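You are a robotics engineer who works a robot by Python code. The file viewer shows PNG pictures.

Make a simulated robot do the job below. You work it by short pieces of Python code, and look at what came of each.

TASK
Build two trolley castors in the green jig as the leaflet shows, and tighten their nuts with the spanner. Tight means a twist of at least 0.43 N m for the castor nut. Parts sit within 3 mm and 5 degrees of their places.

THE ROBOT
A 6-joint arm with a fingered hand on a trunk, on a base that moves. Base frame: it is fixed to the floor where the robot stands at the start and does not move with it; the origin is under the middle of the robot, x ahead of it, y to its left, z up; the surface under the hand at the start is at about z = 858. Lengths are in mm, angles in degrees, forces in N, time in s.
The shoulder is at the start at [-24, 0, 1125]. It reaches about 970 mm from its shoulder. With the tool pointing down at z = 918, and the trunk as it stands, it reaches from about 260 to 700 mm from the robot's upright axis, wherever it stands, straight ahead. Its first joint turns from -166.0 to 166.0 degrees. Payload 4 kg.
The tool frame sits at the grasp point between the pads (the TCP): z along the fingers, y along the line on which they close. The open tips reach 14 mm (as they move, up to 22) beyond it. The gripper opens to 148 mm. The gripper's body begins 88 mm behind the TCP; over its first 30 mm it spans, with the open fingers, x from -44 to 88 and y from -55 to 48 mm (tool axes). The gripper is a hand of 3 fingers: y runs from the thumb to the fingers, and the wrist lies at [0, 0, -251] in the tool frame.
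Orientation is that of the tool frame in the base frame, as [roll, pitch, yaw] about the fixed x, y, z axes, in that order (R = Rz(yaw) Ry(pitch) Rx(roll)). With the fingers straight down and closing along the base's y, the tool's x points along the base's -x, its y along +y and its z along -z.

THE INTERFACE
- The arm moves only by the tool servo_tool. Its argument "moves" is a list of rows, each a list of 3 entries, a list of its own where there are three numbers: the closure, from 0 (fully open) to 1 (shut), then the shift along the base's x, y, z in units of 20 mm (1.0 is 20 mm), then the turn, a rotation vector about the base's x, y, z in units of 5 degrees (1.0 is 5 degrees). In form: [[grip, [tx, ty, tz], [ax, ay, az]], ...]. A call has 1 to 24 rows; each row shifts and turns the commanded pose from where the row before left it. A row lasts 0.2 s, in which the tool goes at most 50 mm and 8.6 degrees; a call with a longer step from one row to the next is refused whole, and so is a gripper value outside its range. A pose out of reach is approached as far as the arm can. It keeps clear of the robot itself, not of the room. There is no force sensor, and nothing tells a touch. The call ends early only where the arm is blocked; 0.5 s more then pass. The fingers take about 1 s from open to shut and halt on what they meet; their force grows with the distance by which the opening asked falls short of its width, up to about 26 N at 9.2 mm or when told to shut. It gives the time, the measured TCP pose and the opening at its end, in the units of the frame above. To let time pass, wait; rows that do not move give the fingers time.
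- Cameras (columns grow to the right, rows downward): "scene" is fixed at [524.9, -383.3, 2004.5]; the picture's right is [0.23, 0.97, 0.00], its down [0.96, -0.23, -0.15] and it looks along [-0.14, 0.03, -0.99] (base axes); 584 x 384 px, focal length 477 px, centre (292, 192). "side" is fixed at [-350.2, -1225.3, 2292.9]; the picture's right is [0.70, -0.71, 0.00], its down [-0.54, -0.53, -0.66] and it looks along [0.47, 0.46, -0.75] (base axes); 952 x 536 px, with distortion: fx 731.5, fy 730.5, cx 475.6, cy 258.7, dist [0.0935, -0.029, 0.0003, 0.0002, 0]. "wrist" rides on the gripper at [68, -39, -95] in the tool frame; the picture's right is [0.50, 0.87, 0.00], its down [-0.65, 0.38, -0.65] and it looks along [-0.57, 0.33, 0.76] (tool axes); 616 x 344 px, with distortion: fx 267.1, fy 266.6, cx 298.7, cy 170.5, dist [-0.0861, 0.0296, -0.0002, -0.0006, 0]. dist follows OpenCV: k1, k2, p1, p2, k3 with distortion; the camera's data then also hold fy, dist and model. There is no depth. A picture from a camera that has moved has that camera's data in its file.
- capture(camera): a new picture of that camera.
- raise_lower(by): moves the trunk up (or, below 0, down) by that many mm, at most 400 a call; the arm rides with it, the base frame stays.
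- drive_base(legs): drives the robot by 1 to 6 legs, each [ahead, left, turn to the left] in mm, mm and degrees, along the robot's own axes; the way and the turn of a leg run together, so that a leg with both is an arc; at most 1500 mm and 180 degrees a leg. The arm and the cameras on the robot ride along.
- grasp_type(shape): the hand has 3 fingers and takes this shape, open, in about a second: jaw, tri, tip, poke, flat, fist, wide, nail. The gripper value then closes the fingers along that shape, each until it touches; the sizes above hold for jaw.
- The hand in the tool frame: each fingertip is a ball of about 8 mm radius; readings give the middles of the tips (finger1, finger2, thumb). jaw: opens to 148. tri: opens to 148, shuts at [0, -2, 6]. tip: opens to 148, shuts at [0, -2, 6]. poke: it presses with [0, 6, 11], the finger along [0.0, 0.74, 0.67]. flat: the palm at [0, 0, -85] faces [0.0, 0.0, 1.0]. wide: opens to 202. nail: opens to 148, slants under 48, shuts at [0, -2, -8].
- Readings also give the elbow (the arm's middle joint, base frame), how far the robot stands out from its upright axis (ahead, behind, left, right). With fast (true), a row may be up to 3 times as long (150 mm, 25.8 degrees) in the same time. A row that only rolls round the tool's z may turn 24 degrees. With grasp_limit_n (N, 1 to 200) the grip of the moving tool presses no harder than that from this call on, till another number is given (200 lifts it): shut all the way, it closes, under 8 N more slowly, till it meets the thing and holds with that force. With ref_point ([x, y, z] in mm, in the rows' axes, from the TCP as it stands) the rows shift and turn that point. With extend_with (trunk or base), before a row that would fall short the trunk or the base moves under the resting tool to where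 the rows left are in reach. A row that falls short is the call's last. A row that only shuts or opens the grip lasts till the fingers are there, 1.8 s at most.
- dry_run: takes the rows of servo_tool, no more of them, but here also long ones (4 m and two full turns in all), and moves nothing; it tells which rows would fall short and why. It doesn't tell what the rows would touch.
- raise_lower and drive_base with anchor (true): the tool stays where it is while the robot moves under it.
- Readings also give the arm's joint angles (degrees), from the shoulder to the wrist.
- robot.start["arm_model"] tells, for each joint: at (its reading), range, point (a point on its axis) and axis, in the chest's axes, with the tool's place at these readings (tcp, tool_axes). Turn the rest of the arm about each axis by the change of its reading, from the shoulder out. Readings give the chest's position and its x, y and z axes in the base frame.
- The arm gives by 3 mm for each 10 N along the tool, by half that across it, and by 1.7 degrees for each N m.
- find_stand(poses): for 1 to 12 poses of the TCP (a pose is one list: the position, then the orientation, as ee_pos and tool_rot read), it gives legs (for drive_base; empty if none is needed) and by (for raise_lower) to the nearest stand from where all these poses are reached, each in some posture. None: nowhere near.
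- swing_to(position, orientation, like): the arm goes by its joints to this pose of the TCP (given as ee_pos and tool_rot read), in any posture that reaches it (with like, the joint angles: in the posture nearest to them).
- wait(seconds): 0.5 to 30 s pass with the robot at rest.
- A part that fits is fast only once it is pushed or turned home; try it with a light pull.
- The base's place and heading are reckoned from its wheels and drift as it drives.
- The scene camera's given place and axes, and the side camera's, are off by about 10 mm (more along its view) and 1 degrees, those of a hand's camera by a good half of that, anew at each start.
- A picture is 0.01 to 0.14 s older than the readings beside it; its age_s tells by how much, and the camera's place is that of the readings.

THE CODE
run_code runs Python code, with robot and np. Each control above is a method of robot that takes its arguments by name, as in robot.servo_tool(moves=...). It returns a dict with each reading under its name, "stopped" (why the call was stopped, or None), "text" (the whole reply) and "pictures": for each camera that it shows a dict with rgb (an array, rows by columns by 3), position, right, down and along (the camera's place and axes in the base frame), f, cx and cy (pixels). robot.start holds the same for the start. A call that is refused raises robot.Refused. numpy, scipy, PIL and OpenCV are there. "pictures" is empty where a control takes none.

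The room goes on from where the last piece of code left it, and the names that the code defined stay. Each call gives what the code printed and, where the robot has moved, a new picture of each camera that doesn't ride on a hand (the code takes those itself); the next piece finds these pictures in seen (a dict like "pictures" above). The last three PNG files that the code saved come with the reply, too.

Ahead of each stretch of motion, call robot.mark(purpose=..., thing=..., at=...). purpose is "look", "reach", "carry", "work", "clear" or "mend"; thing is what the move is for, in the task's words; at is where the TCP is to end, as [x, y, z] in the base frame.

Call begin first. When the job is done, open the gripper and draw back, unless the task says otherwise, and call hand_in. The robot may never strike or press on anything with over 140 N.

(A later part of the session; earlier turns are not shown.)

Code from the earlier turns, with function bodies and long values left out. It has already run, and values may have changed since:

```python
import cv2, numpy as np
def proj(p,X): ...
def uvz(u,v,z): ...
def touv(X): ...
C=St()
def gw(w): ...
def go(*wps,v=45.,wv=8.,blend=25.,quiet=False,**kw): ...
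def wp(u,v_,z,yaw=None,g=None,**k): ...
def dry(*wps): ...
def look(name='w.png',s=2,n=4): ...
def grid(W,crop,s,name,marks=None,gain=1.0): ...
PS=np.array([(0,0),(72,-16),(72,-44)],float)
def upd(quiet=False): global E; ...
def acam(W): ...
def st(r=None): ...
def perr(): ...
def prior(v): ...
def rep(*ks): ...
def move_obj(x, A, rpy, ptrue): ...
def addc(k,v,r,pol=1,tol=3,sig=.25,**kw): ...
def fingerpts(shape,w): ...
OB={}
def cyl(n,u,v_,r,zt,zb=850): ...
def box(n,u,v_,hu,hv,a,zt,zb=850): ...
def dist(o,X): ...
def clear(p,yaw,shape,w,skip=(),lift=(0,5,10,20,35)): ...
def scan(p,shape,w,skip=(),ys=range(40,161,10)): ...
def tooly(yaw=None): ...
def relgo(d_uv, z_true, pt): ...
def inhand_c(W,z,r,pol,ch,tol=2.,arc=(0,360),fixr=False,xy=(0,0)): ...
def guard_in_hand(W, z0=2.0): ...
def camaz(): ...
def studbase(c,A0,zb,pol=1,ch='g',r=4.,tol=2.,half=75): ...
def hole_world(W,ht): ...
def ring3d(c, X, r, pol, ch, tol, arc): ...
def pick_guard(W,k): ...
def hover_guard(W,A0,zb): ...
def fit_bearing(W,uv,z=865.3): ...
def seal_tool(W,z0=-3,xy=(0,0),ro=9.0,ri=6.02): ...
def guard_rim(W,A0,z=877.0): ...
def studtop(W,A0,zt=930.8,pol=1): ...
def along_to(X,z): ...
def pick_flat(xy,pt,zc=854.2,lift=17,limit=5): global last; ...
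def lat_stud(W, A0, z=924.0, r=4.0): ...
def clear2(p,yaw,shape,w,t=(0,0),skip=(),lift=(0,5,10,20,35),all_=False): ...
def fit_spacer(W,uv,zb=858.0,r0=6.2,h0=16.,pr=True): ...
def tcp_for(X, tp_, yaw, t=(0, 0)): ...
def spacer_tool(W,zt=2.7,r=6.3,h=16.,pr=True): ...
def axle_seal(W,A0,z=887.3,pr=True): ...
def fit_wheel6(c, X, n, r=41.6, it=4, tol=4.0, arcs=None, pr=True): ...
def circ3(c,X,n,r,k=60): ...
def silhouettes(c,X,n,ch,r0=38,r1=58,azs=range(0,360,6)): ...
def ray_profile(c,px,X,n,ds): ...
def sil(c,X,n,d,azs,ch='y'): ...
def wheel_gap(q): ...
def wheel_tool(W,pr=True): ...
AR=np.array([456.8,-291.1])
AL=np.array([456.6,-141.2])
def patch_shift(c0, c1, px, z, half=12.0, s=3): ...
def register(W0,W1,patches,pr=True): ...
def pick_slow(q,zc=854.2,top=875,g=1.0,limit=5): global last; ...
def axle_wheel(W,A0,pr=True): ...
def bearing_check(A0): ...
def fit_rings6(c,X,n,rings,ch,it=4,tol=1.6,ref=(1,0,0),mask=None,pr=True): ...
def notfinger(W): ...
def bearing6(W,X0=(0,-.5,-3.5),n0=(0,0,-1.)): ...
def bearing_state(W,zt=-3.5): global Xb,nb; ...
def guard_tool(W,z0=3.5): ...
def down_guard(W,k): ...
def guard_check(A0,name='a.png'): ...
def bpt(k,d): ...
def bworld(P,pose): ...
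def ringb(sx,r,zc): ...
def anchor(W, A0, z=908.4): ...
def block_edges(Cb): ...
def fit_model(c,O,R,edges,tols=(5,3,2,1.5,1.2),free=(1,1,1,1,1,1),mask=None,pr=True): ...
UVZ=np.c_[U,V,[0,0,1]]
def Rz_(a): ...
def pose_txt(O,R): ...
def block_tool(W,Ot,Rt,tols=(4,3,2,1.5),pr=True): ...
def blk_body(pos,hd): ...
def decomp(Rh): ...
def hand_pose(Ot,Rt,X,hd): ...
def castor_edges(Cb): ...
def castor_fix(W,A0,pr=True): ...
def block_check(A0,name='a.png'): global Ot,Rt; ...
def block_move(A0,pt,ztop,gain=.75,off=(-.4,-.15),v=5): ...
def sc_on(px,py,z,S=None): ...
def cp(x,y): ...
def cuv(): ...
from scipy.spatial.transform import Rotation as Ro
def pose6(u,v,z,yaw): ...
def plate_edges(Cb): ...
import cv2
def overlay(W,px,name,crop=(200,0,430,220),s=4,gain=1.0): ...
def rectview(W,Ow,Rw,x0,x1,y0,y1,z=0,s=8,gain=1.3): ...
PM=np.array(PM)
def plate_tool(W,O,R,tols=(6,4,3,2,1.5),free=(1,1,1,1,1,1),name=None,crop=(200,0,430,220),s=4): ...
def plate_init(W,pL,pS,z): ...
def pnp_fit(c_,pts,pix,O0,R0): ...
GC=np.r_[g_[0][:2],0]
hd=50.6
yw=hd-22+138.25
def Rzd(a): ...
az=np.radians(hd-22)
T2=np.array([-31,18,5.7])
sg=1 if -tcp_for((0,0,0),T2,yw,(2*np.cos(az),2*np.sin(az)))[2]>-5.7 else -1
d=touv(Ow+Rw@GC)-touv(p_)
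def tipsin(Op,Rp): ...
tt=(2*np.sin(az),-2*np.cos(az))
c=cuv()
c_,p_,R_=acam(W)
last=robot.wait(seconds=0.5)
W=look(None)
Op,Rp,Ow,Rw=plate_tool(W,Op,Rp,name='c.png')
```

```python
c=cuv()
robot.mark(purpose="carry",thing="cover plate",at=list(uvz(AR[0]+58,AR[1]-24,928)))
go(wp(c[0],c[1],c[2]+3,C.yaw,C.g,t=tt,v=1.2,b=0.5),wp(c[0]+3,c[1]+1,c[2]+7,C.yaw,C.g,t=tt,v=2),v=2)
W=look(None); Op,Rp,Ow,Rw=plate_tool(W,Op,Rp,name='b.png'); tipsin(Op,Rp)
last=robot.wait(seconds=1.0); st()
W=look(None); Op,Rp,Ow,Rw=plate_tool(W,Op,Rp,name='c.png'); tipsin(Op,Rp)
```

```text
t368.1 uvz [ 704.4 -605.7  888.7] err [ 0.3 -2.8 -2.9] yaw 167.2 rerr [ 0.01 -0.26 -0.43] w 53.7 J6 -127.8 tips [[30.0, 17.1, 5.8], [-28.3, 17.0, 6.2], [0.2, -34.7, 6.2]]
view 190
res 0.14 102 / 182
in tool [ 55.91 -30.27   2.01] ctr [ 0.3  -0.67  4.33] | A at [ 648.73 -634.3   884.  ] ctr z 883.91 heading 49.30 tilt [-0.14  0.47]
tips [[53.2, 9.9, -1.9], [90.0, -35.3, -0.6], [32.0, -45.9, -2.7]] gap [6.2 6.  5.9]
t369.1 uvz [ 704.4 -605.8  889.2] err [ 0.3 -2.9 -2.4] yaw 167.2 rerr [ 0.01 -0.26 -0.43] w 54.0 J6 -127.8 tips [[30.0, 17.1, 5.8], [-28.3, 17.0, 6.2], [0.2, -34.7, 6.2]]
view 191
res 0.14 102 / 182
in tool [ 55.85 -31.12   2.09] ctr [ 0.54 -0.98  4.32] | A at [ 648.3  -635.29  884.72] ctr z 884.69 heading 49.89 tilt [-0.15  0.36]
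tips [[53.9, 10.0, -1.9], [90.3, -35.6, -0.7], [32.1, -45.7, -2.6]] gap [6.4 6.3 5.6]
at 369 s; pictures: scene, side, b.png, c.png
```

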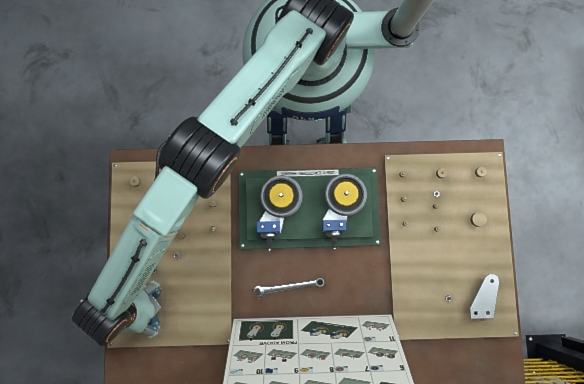

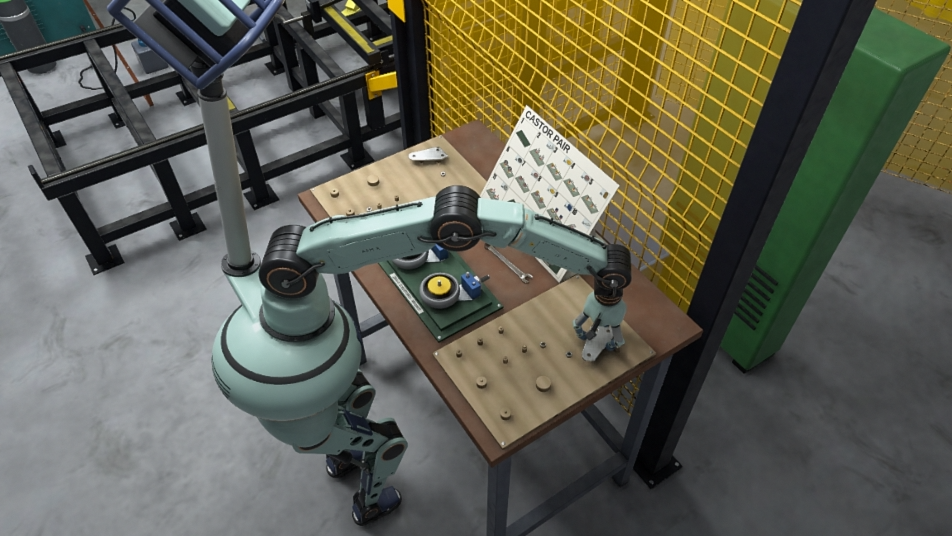

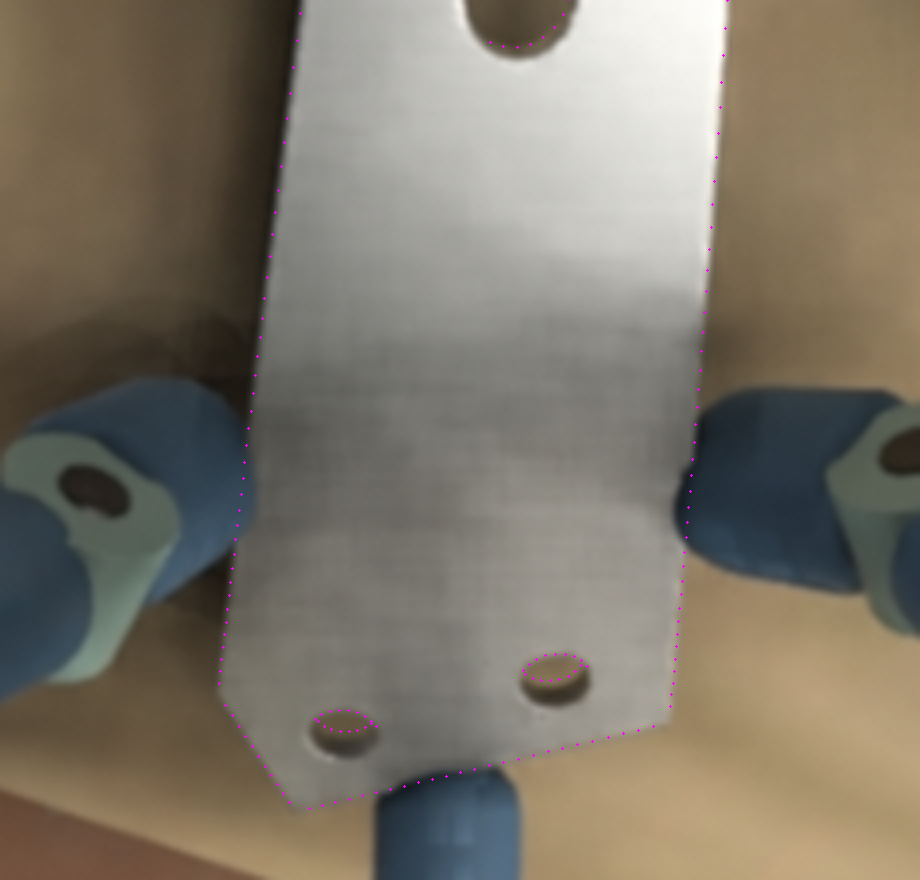

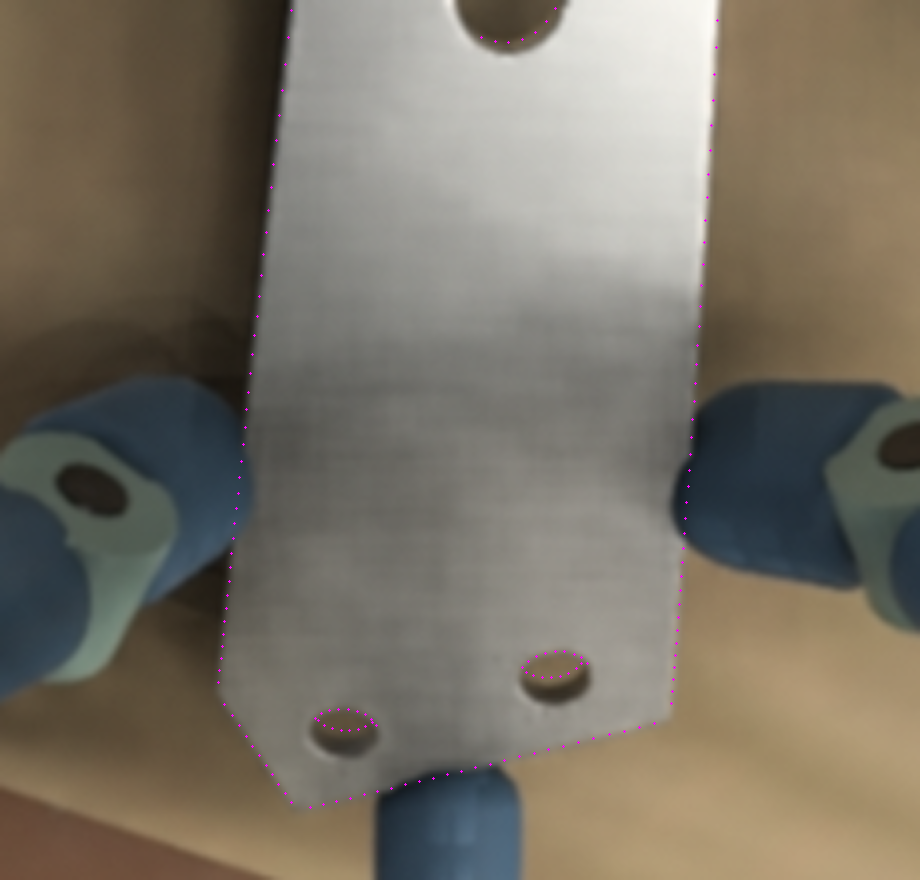

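```python
T,yw,t2=hand_pose(Op,Rp,(AR[0],AR[1],944),0); print(T,yw,t2)
c=cuv()
go(wp(c[0]-4,c[1]+4,912,C.yaw,C.g,t=tt,v=6,b=12),wp(650,-520,958,150,C.g,t=tt,v=18,b=40),wp(T[0]+8,T[1]-14,959,yw,C.g,t=tuple(t2),v=22,b=10),wp(T[0]-1.5,T[1]+0.5,T[2]+3,yw,C.g,t=tuple(t2),v=6),v=20,wv=5)
last=robot.wait(seconds=0.5); upd()
W=look('a.png'); Op,Rp,Ow,Rw=plate_tool(W,Op,Rp,name='b.png',crop=(170,0,470,220)); tipsin(Op,Rp)
```

```text
[ 515.90678698 -315.18156194  948.3504841 ] 116.97652886115338 [-0.43882166 -2.01281109]
t374.0 uvz [ 515.  -315.5  947.2] err [ 0.6 -0.8 -4.2] yaw 117.0 rerr [ 0.02  0.14 -0.06] w 53.2 J6 -58.2 tips [[30.0, 17.1, 5.8], [-27.2, 15.7, 6.0], [0.2, -34.7, 6.2]]
true [ 516.49 -315.49  947.77] E [ 2.08 -0.81 -3.58] cam-ee [2.6 0.4 0.9] rot [ 0.    0.14 -0.15]
view 192
res 0.14 99 / 182
in tool [ 56.18 -31.22   2.67] ctr [ 0.65 -1.45  4.63] | A at [ 457.17 -291.06  942.98] ctr z 943.09 heading -0.54 tilt [0.03 0.34]
tips [[53.1, 9.0, -1.9], [89.1, -35.1, -0.3], [32.7, -45.6, -2.4]] gap [5.2 5.1 5.3]
at 374 s; pictures: scene, side, a.png, b.png
```

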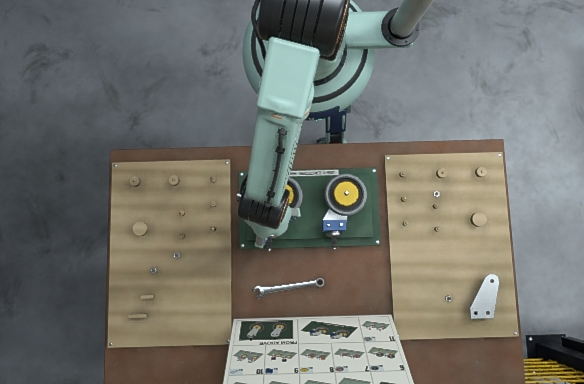

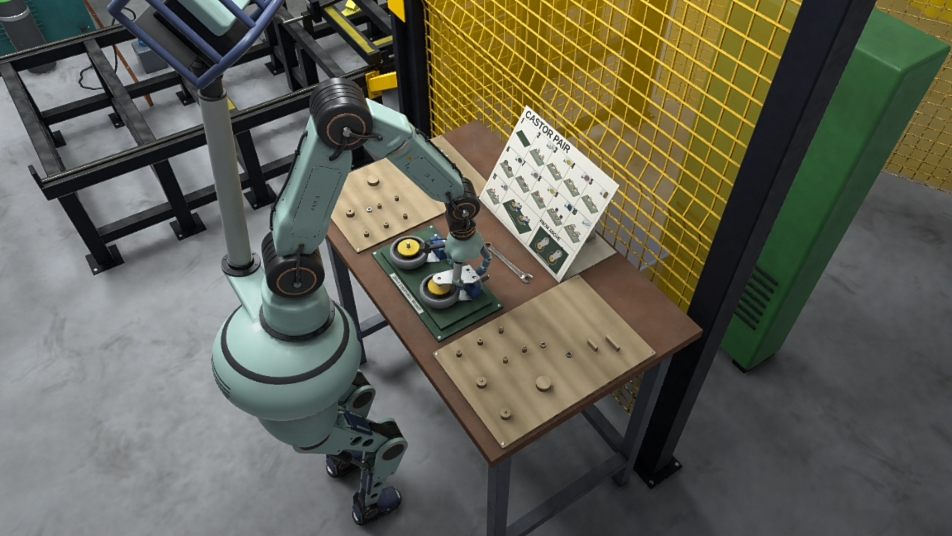

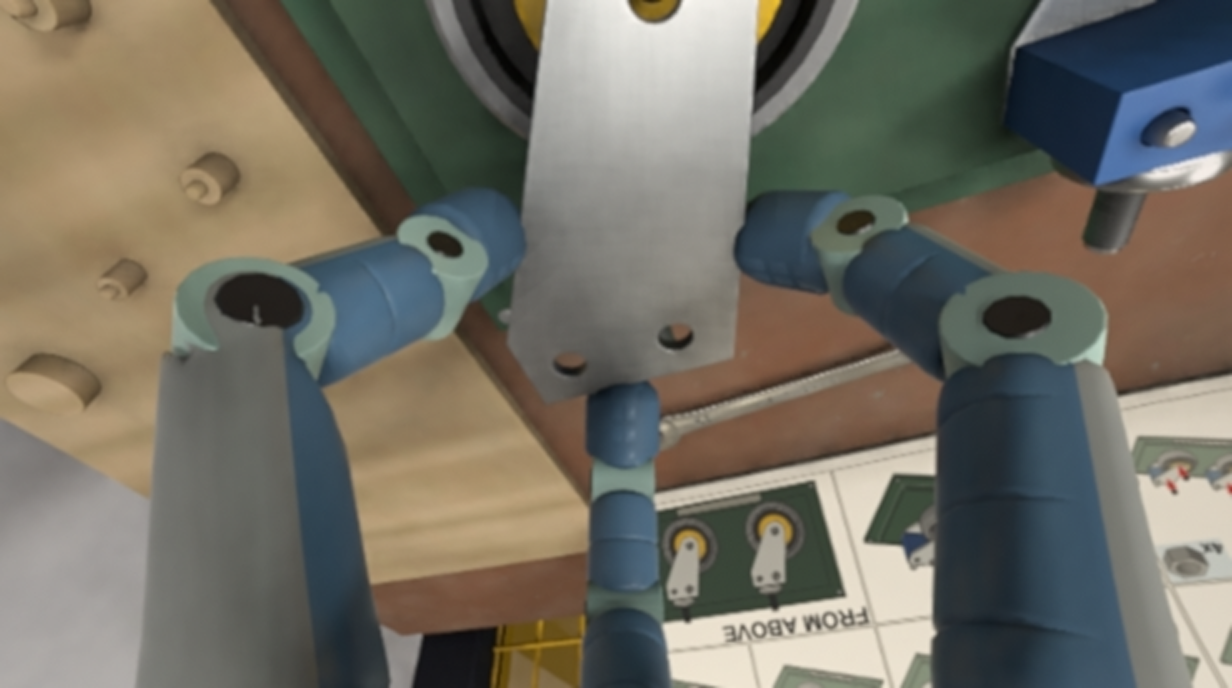

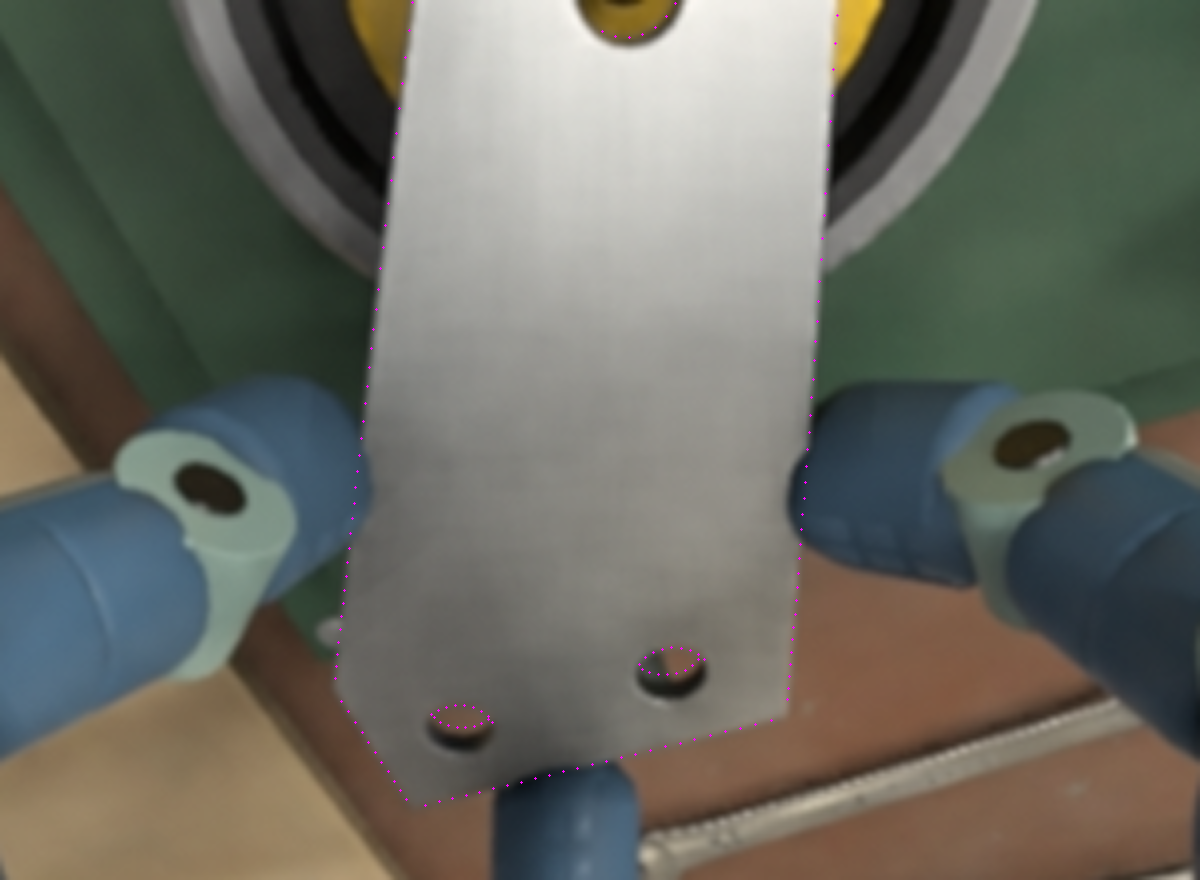

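```python
def plate_mask(W,Ow,Rw,pad=3):
    c_,_,_=acam(W)
    m=np.zeros(W['rgb'].shape[:2],np.uint8)
    for z in (0,-5):
        P=np.array([np.r_[PM[i]+(PM[(i+1)%len(PM)]-PM[i])*s,z] for i in range(len(PM)) for s in np.linspace(0,1,6)])
        cv2.fillPoly(m,[np.round(proj(c_,Ow+P@Rw.T)).astype(np.int32)],1)
    return cv2.dilate(m,np.ones((2*pad+1,2*pad+1),np.uint8))>0
nf=notfinger(W); print(type(nf), getattr(nf,'shape',None))
import dis
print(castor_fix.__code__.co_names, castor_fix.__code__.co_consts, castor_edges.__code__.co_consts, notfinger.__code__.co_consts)
```

```text
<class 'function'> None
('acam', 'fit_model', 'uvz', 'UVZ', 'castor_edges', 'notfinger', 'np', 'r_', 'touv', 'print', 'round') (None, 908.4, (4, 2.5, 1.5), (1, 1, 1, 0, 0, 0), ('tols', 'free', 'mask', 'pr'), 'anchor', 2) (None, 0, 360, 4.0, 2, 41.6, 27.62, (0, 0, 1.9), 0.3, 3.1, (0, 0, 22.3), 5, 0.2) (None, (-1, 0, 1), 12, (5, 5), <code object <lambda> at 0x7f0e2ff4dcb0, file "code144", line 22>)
at 374 s; pictures: none, as the robot has not moved
```

```python
def plate_check(A0,Aother=None,name='b.png'):
    global Op,Rp
    W=look(None); c_,p_,R_=acam(W)
    Op,Rp,Ow,Rw=plate_tool(W,Op,Rp); tipsin(Op,Rp)
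    pm=plate_mask(W,Ow,Rw); nf=notfinger(W)
    def mk(px):
        px=np.asarray(px); x=np.clip(np.round(px[...,0]).astype(int),0,615); y=np.clip(np.round(px[...,1]).astype(int),0,343)
        return nf(px)&~pm[y,x]
    r=fit_model(c_,uvz(A0[0],A0[1],908.4),UVZ,castor_edges,(4,2.5,1.5),(1,1,1,0,0,0),mask=mk)
    off=np.r_[A0[0],A0[1],908.4]-touv(r[0]); print('anchor',off.round(2))
    marks=[proj(c_,Ow+plate_edges(Rw.T@(np.array(c_['position'])-Ow))[0]@Rw.T),proj(c_,r[0]+castor_edges(UVZ.T@(np.array(c_['position'])-r[0]))[0]@UVZ.T)]
    if Aother is not None:
        rb=fit_model(c_,uvz(Aother[0]+72,Aother[1]-30,914.8),UVZ,block_edges,(5,3,2,1.5),(1,1,1,0,0,0),mask=mk)
        print('other block off',(np.r_[Aother[0]+72,Aother[1]-30,914.8]-touv(rb[0])).round(2))
        marks.append(proj(c_,rb[0]+block_edges(UVZ.T@(np.array(c_['position'])-rb[0]))[0]@UVZ.T))
    out=[]
    for k,h_ in enumerate(PS[:2]):
        X=touv(Ow+Rw@np.r_[h_,-5])+off-np.r_[A0[0]+h_[0],A0[1]+h_[1],930.7]; out.append(X)
    print('A hole off',out[0].round(2),'L hole off',out[1].round(2))
    overlay(W,marks,name,(180,0,616,230),3)
    return W,out
W,out=plate_check(AR,AL)
```

```text
view 193
res 0.19 100 / 182
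in tool [ 56.18 -31.23   2.65] ctr [ 0.67 -1.45  4.6 ] | A at [ 457.16 -291.07  942.99] ctr z 943.13 heading -0.52 tilt [0.07 0.46]
tips [[53.1, 9.0, -1.9], [89.1, -35.1, -0.4], [32.7, -45.6, -2.5]] gap [5.2 5.1 5.3]
res 0.08 18 / 136
anchor [-0.27 -0.35 -0.54]
res 0.38 16 / 210
other block off [  5.22   5.53 -11.75]
A hole off [ 0.08 -0.35  6.76] L hole off [-0.07 -1.01  6.81]
at 374 s; pictures: b.png
```

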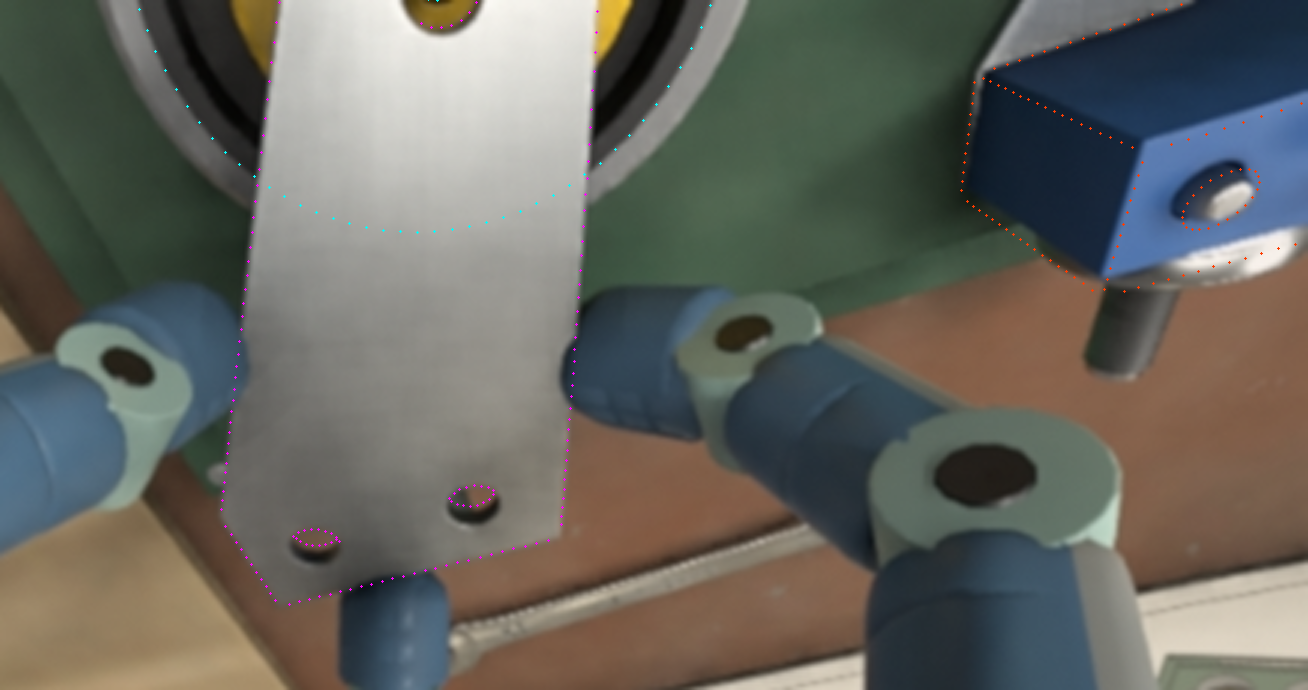

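```python
c_,p_,R_=acam(W)
rb=fit_model(c_,uvz(AL[0]+72,AL[1]-30,914.8),UVZ,block_edges,(4,3,2,1.5),(1,1,0,0,0,0))
print((np.r_[AL[0]+72,AL[1]-30,914.8]-touv(rb[0])).round(2))
rb=fit_model(c_,uvz(AL[0]+72,AL[1]-30,914.8),UVZ,block_edges,(4,3,2,1.5),(1,1,1,0,0,0))
print((np.r_[AL[0]+72,AL[1]-30,914.8]-touv(rb[0])).round(2))
O_=uvz(AL[0]+72+0.27,AL[1]-30+0.35,915.3)
overlay(W,[proj(c_,O_+block_edges(UVZ.T@(np.array(c_['position'])-O_))[0]@UVZ.T),proj(c_,rb[0]+block_edges(UVZ.T@(np.array(c_['position'])-rb[0]))[0]@UVZ.T)],'b.png',(480,0,616,130),7)
```

```text
res 0.44 64 / 210
[-0.48 -2.73  0.  ]
res 0.36 70 / 210
[ 0.65 -1.57 -1.69]
at 374 s; pictures: b.png
```

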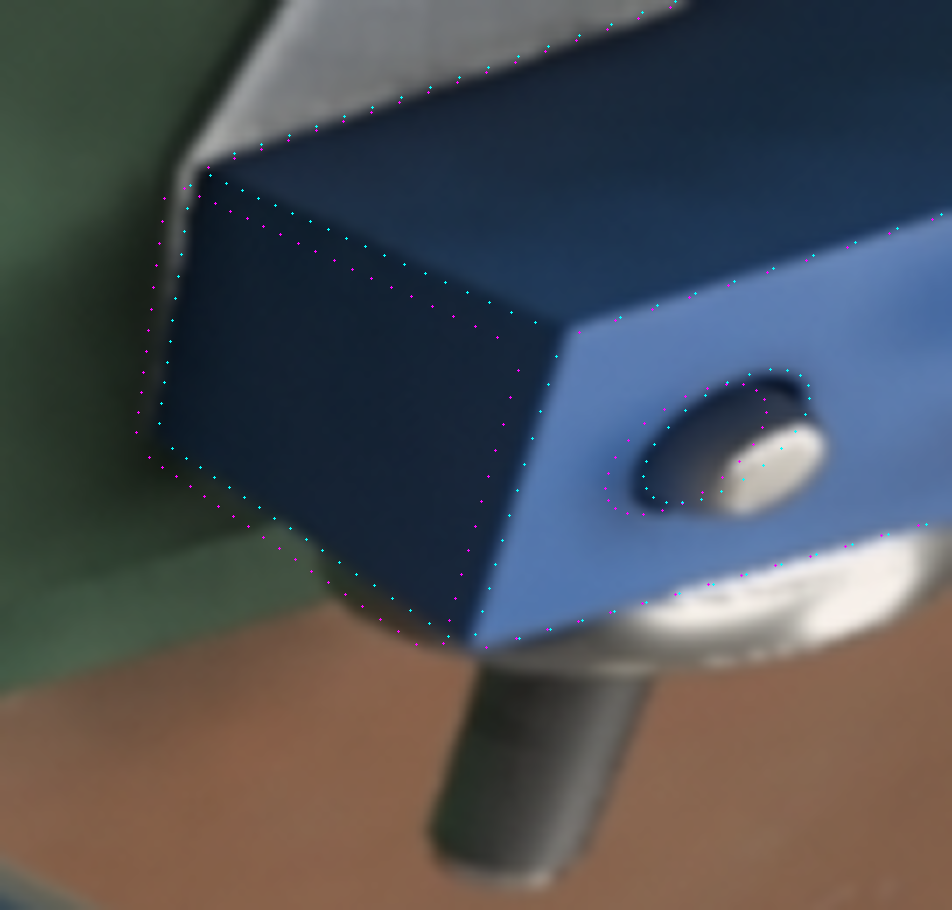

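```python
def plate_move(out,dz,gain=0.8,v=2):
    a,l=out
    rot=-np.degrees(((l-a)[:2]@np.array([16,72])/73.76)/73.76)
    mid=a[:2]+(l-a)[:2]*0.81
    c=cuv()
    print('corr',(-mid*gain).round(2),round(rot,2))
    go(wp(c[0]-mid[0]*gain,c[1]-mid[1]*gain,c[2]+min(dz,0)*0.3,C.yaw+rot,C.g,t=tuple(C.t),b=0.3),wp(c[0]-mid[0]*gain,c[1]-mid[1]*gain,c[2]+dz,C.yaw+rot,C.g,t=tuple(C.t)),v=v)
plate_move(out,-4)
last=robot.wait(seconds=0.5)
W,out=plate_check(AR)
```

```text
corr [0.03 0.71] 0.52
t375.4 uvz [ 515.4 -315.2  944. ] err [ 1.  -1.3 -3.4] yaw 117.5 rerr [-0.04  0.07 -0.18] w 53.3 J6 -58.8 tips [[29.7, 15.6, 6.3], [-27.2, 15.7, 6.0], [0.2, -34.7, 6.2]]
view 194
res 0.16 98 / 181
in tool [ 56.59 -30.94   3.05] ctr [ 0.74 -1.76  4.6 ] | A at [ 456.52 -290.45  938.23] ctr z 938.78 heading -0.63 tilt [-0.37  0.41]
tips [[53.0, 9.1, -1.8], [89.1, -35.9, -0.9], [33.2, -45.8, -2.3]] gap [5.3 5.1 5.2]
res 0.08 20 / 137
anchor [-1.19 -0.15  0.13]
A hole off [-1.44  0.46  2.66] L hole off [-1.63 -0.33  3.25]
at 376 s; pictures: scene, side, b.png
```

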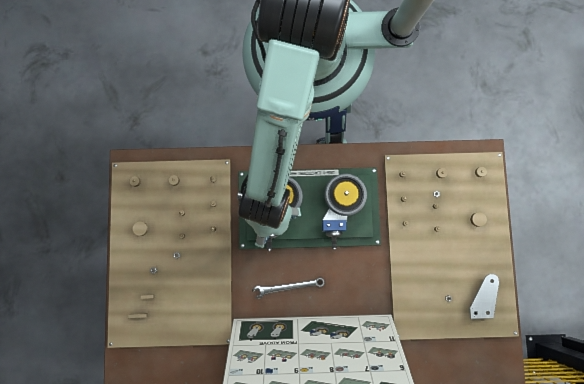

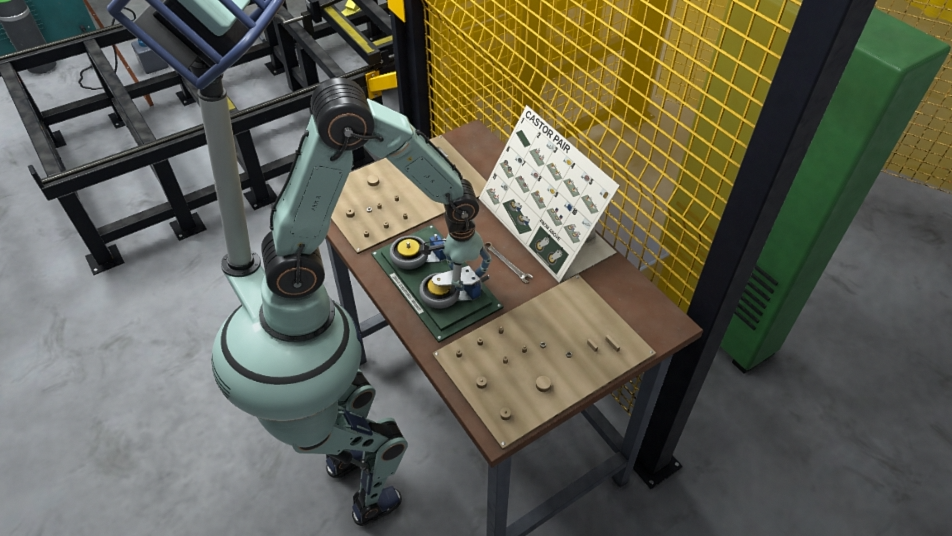

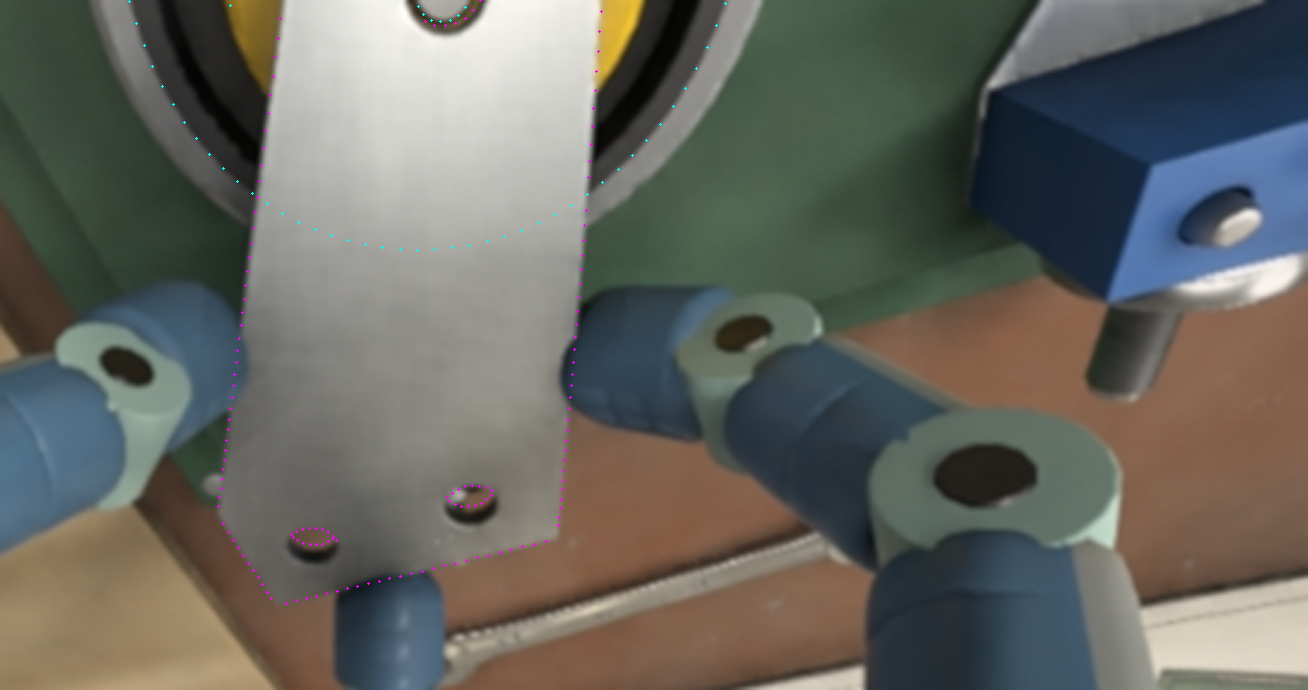

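```python
plate_move(out,-1.2,gain=0.85,v=1)
c=cuv()
go(wp(c[0],c[1],c[2]-7,C.yaw,C.g,t=tuple(C.t)),v=2)
W,out=plate_check(AR)
```

```text
corr [1.35 0.15] 0.63
t376.7 uvz [ 517.8 -315.   942.7] err [ 2.  -1.1 -3.5] yaw 118.1 rerr [-0.1   0.   -0.31] w 53.3 J6 -59.3 tips [[29.7, 15.6, 6.3], [-27.6, 16.1, 6.1], [0.2, -34.7, 6.2]]
t377.7 uvz [ 517.  -317.6  938. ] err [ 1.2 -3.7 -1.2] yaw 118.1 rerr [ 0.06  0.13 -0.31] w 53.3 J6 -59.5 tips [[30.5, 17.4, 5.0], [-27.6, 16.1, 6.1], [0.2, -34.7, 6.2]]
view 195
res 0.24 95 / 181
in tool [ 56.1  -30.54   1.64] ctr [ 0.29 -1.39  4.56] | A at [ 458.42 -292.13  933.84] ctr z 932.95 heading -0.19 tilt [ 0.55 -0.78]
tips [[53.3, 10.9, -1.3], [89.5, -34.6, -0.0], [32.7, -45.7, -2.3]] gap [7.2 5.5 5.4]
res 0.11 21 / 136
anchor [-0.71  0.32 -1.42]
A hole off [ 0.86 -0.64 -3.28] L hole off [ 0.8  -0.87 -4.19]
at 378 s; pictures: scene, side, b.png
```

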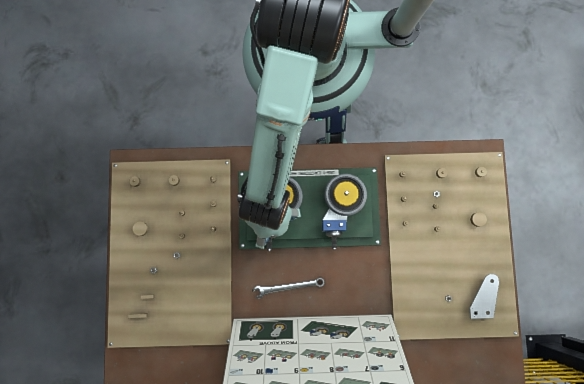

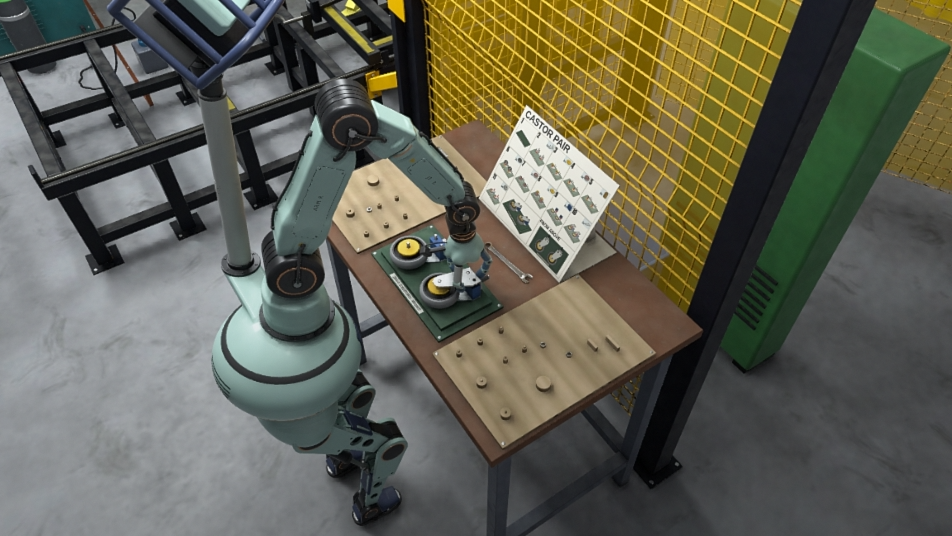

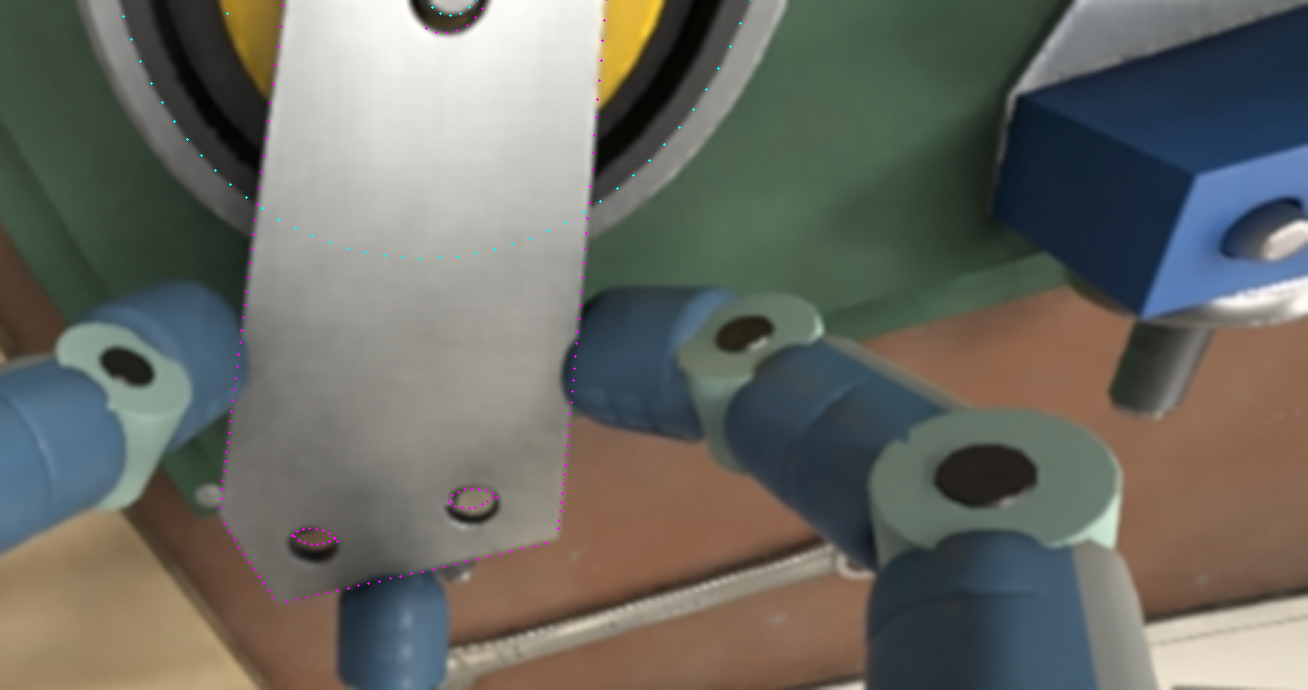

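```python
c=cuv()
go(wp(c[0]-0.5,c[1]+0.8,c[2]-3,C.yaw,C.g,t=tuple(C.t),b=1),wp(c[0]-0.6,c[1]+1.0,c[2]-10,C.yaw,C.g,t=tuple(C.t)),v=2)
W,out=plate_check(AR)
robot.mark(purpose="clear",thing="cover plate",at=list(uvz(c[0],c[1],955)))
go(dict(g=gw(64)),grasp_limit_n=200)
W,out=plate_check(AR,name='c.png')
```

```text
t379.4 uvz [ 517.6 -315.7  927.7] err [ 2.4 -2.9 -1.5] yaw 118.1 rerr [-0.12 -0.28 -0.31] w 53.5 J6 -59.6 tips [[30.3, 15.2, 6.7], [-27.6, 16.1, 6.1], [0.2, -34.7, 6.2]]
view 196
res 0.15 98 / 181
in tool [ 56.52 -31.26   3.58] ctr [ 0.85 -1.71  4.5 ] | A at [ 458.11 -291.51  921.48] ctr z 923.10 heading 0.20 tilt [-1.23  0.87]
tips [[52.6, 9.2, -2.1], [90.0, -35.0, -1.1], [33.1, -45.7, -2.3]] gap [5.3 6.  5.2]
res 0.09 23 / 136
anchor [-1.08  0.24 -0.43]
A hole off [  0.34  -0.25 -14.64] L hole off [  0.37  -0.   -12.86]
t380.7 uvz [ 516.1 -315.4  927.9] err [ 1.  -2.6 -1.3] yaw 118.1 rerr [ 0.11 -0.09 -0.31] w 63.2 J6 -59.5 tips [[34.8, 18.9, 5.8], [-34.3, 19.6, 5.2], [-0.7, -40.6, 6.3]]
view 197
res 0.14 121 / 183
in tool [ 56.55 -31.24   3.99] ctr [ 0.69 -2.11  6.05] | A at [ 456.61 -290.96  921.16] ctr z 921.14 heading -0.21 tilt [ 0.01 -0.02]
tips [[52.5, 15.3, -0.2], [97.2, -37.3, 2.2], [29.5, -50.0, -1.0]] gap [11.3 13.2 10.7]
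res 0.06 25 / 136
anchor [-0.55 -0.09 -1.03]
A hole off [ -0.74   0.06 -15.57] L hole off [ -0.8   -0.21 -15.59]
at 381 s; pictures: scene, side, b.png, c.png
```

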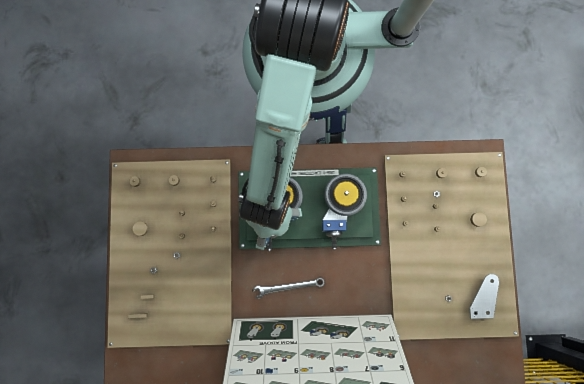

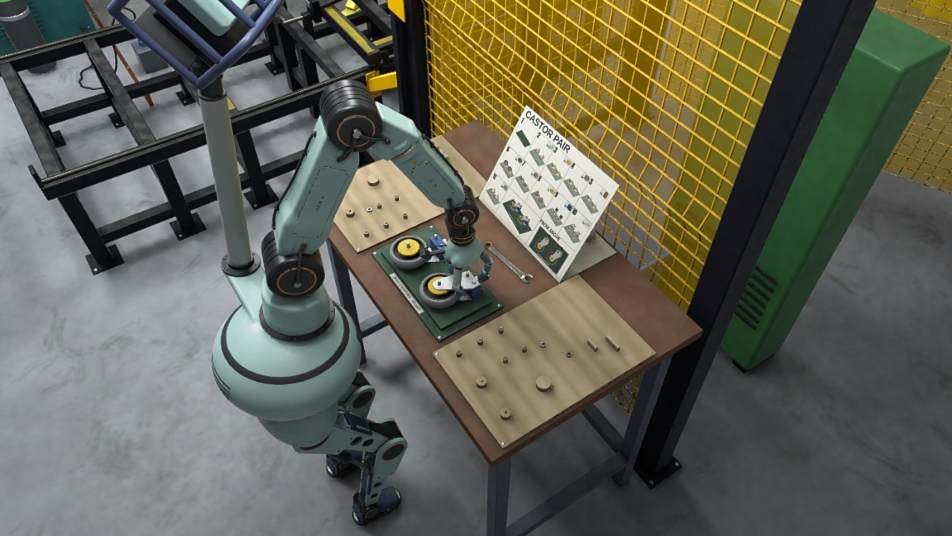

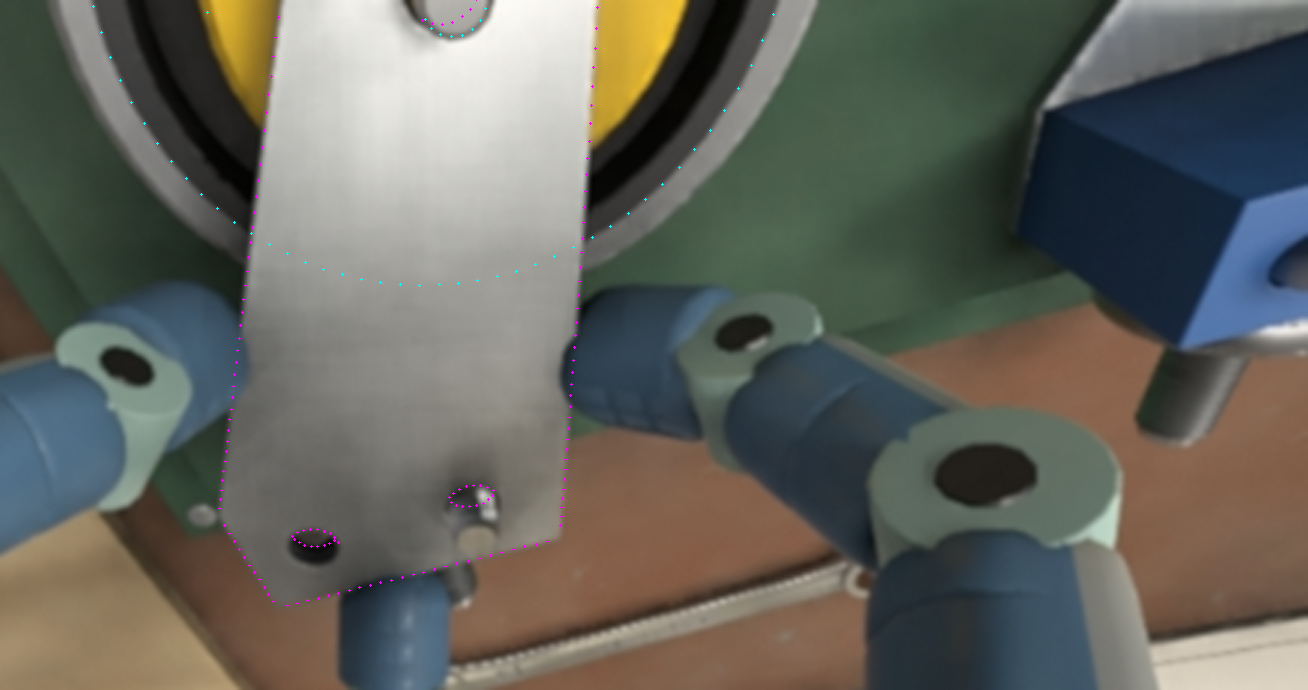

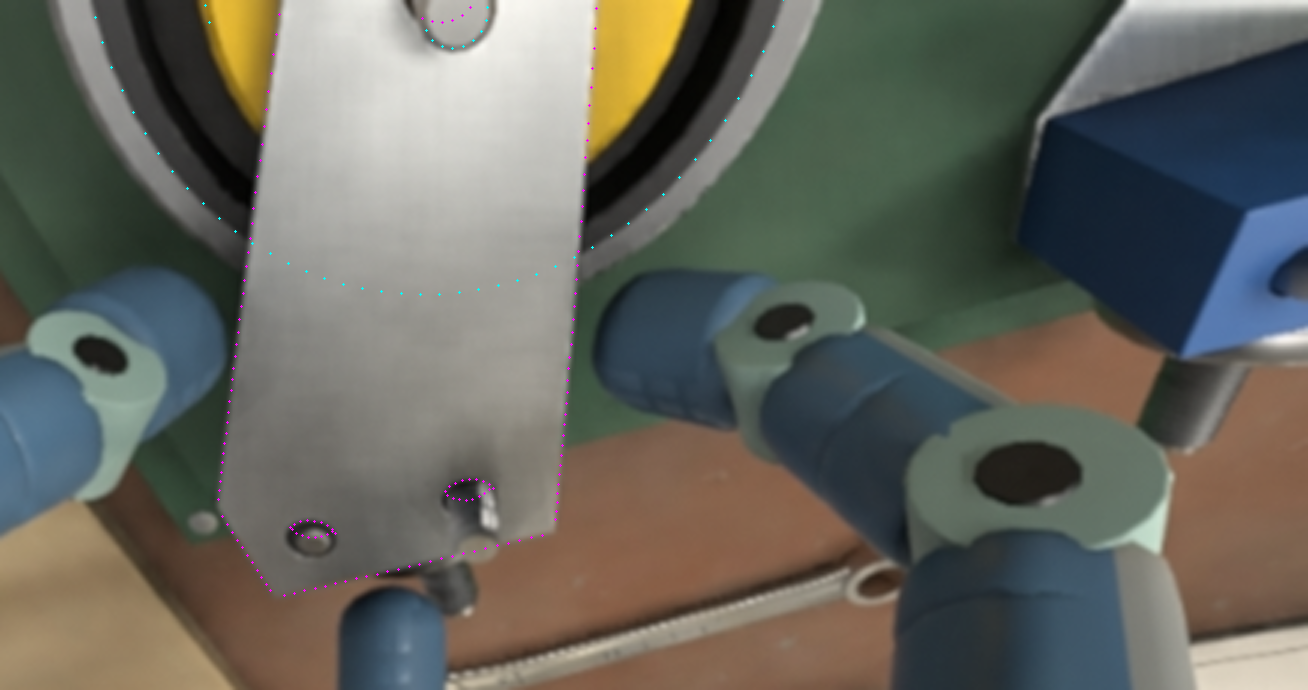

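```python
OB['cR']=('b',AR[0]+38,AR[1]-20,52,27,-20,915,920.2)
c=cuv(); az=np.radians(-22); tt=(2*np.sin(az),-2*np.cos(az))
P=[wp(c[0],c[1],958,C.yaw,gw(66),t=tuple(C.t),v=12,b=14),wp(630,30,960,116.6,gw(68),t=tt,b=50),wp(714,158,925,116.6,gw(68),t=tt,b=15),wp(722.5,170.5,899,116.6,gw(68),t=tt,v=10)]
dry(*P)
robot.mark(purpose="reach",thing="cover plate",at=list(uvz(723,170,882)))
go(*P)
last=robot.wait(seconds=0.5); upd()
W=look(None); c_,p_,R_=acam(W)
grid(W,(200,0,430,220),4,'b.png')
```

```text
16 every row is in reach
fingertips at the last pose, as now bent (base frame): [[745.0, 57.0, 889.0], [776.0, -4.0, 891.0], [707.0, 0.0, 889.0]]
t384.4 uvz [723.  167.2 897.2] err [ 0.5 -3.3 -1.8] yaw 116.6 rerr [ 0.01  0.37 -0.29] w 67.1 J6 -1.1 tips [[35.0, 20.4, 5.8], [-36.0, 21.3, 6.1], [0.3, -42.8, 6.0]]
true [723.95 167.58 896.69] E [ 1.45 -2.92 -2.31] cam-ee [ 2.   1.3 -1.4] rot [ 0.17  0.17 -0.42]
view 198
at 385 s; pictures: scene, side, b.png
```

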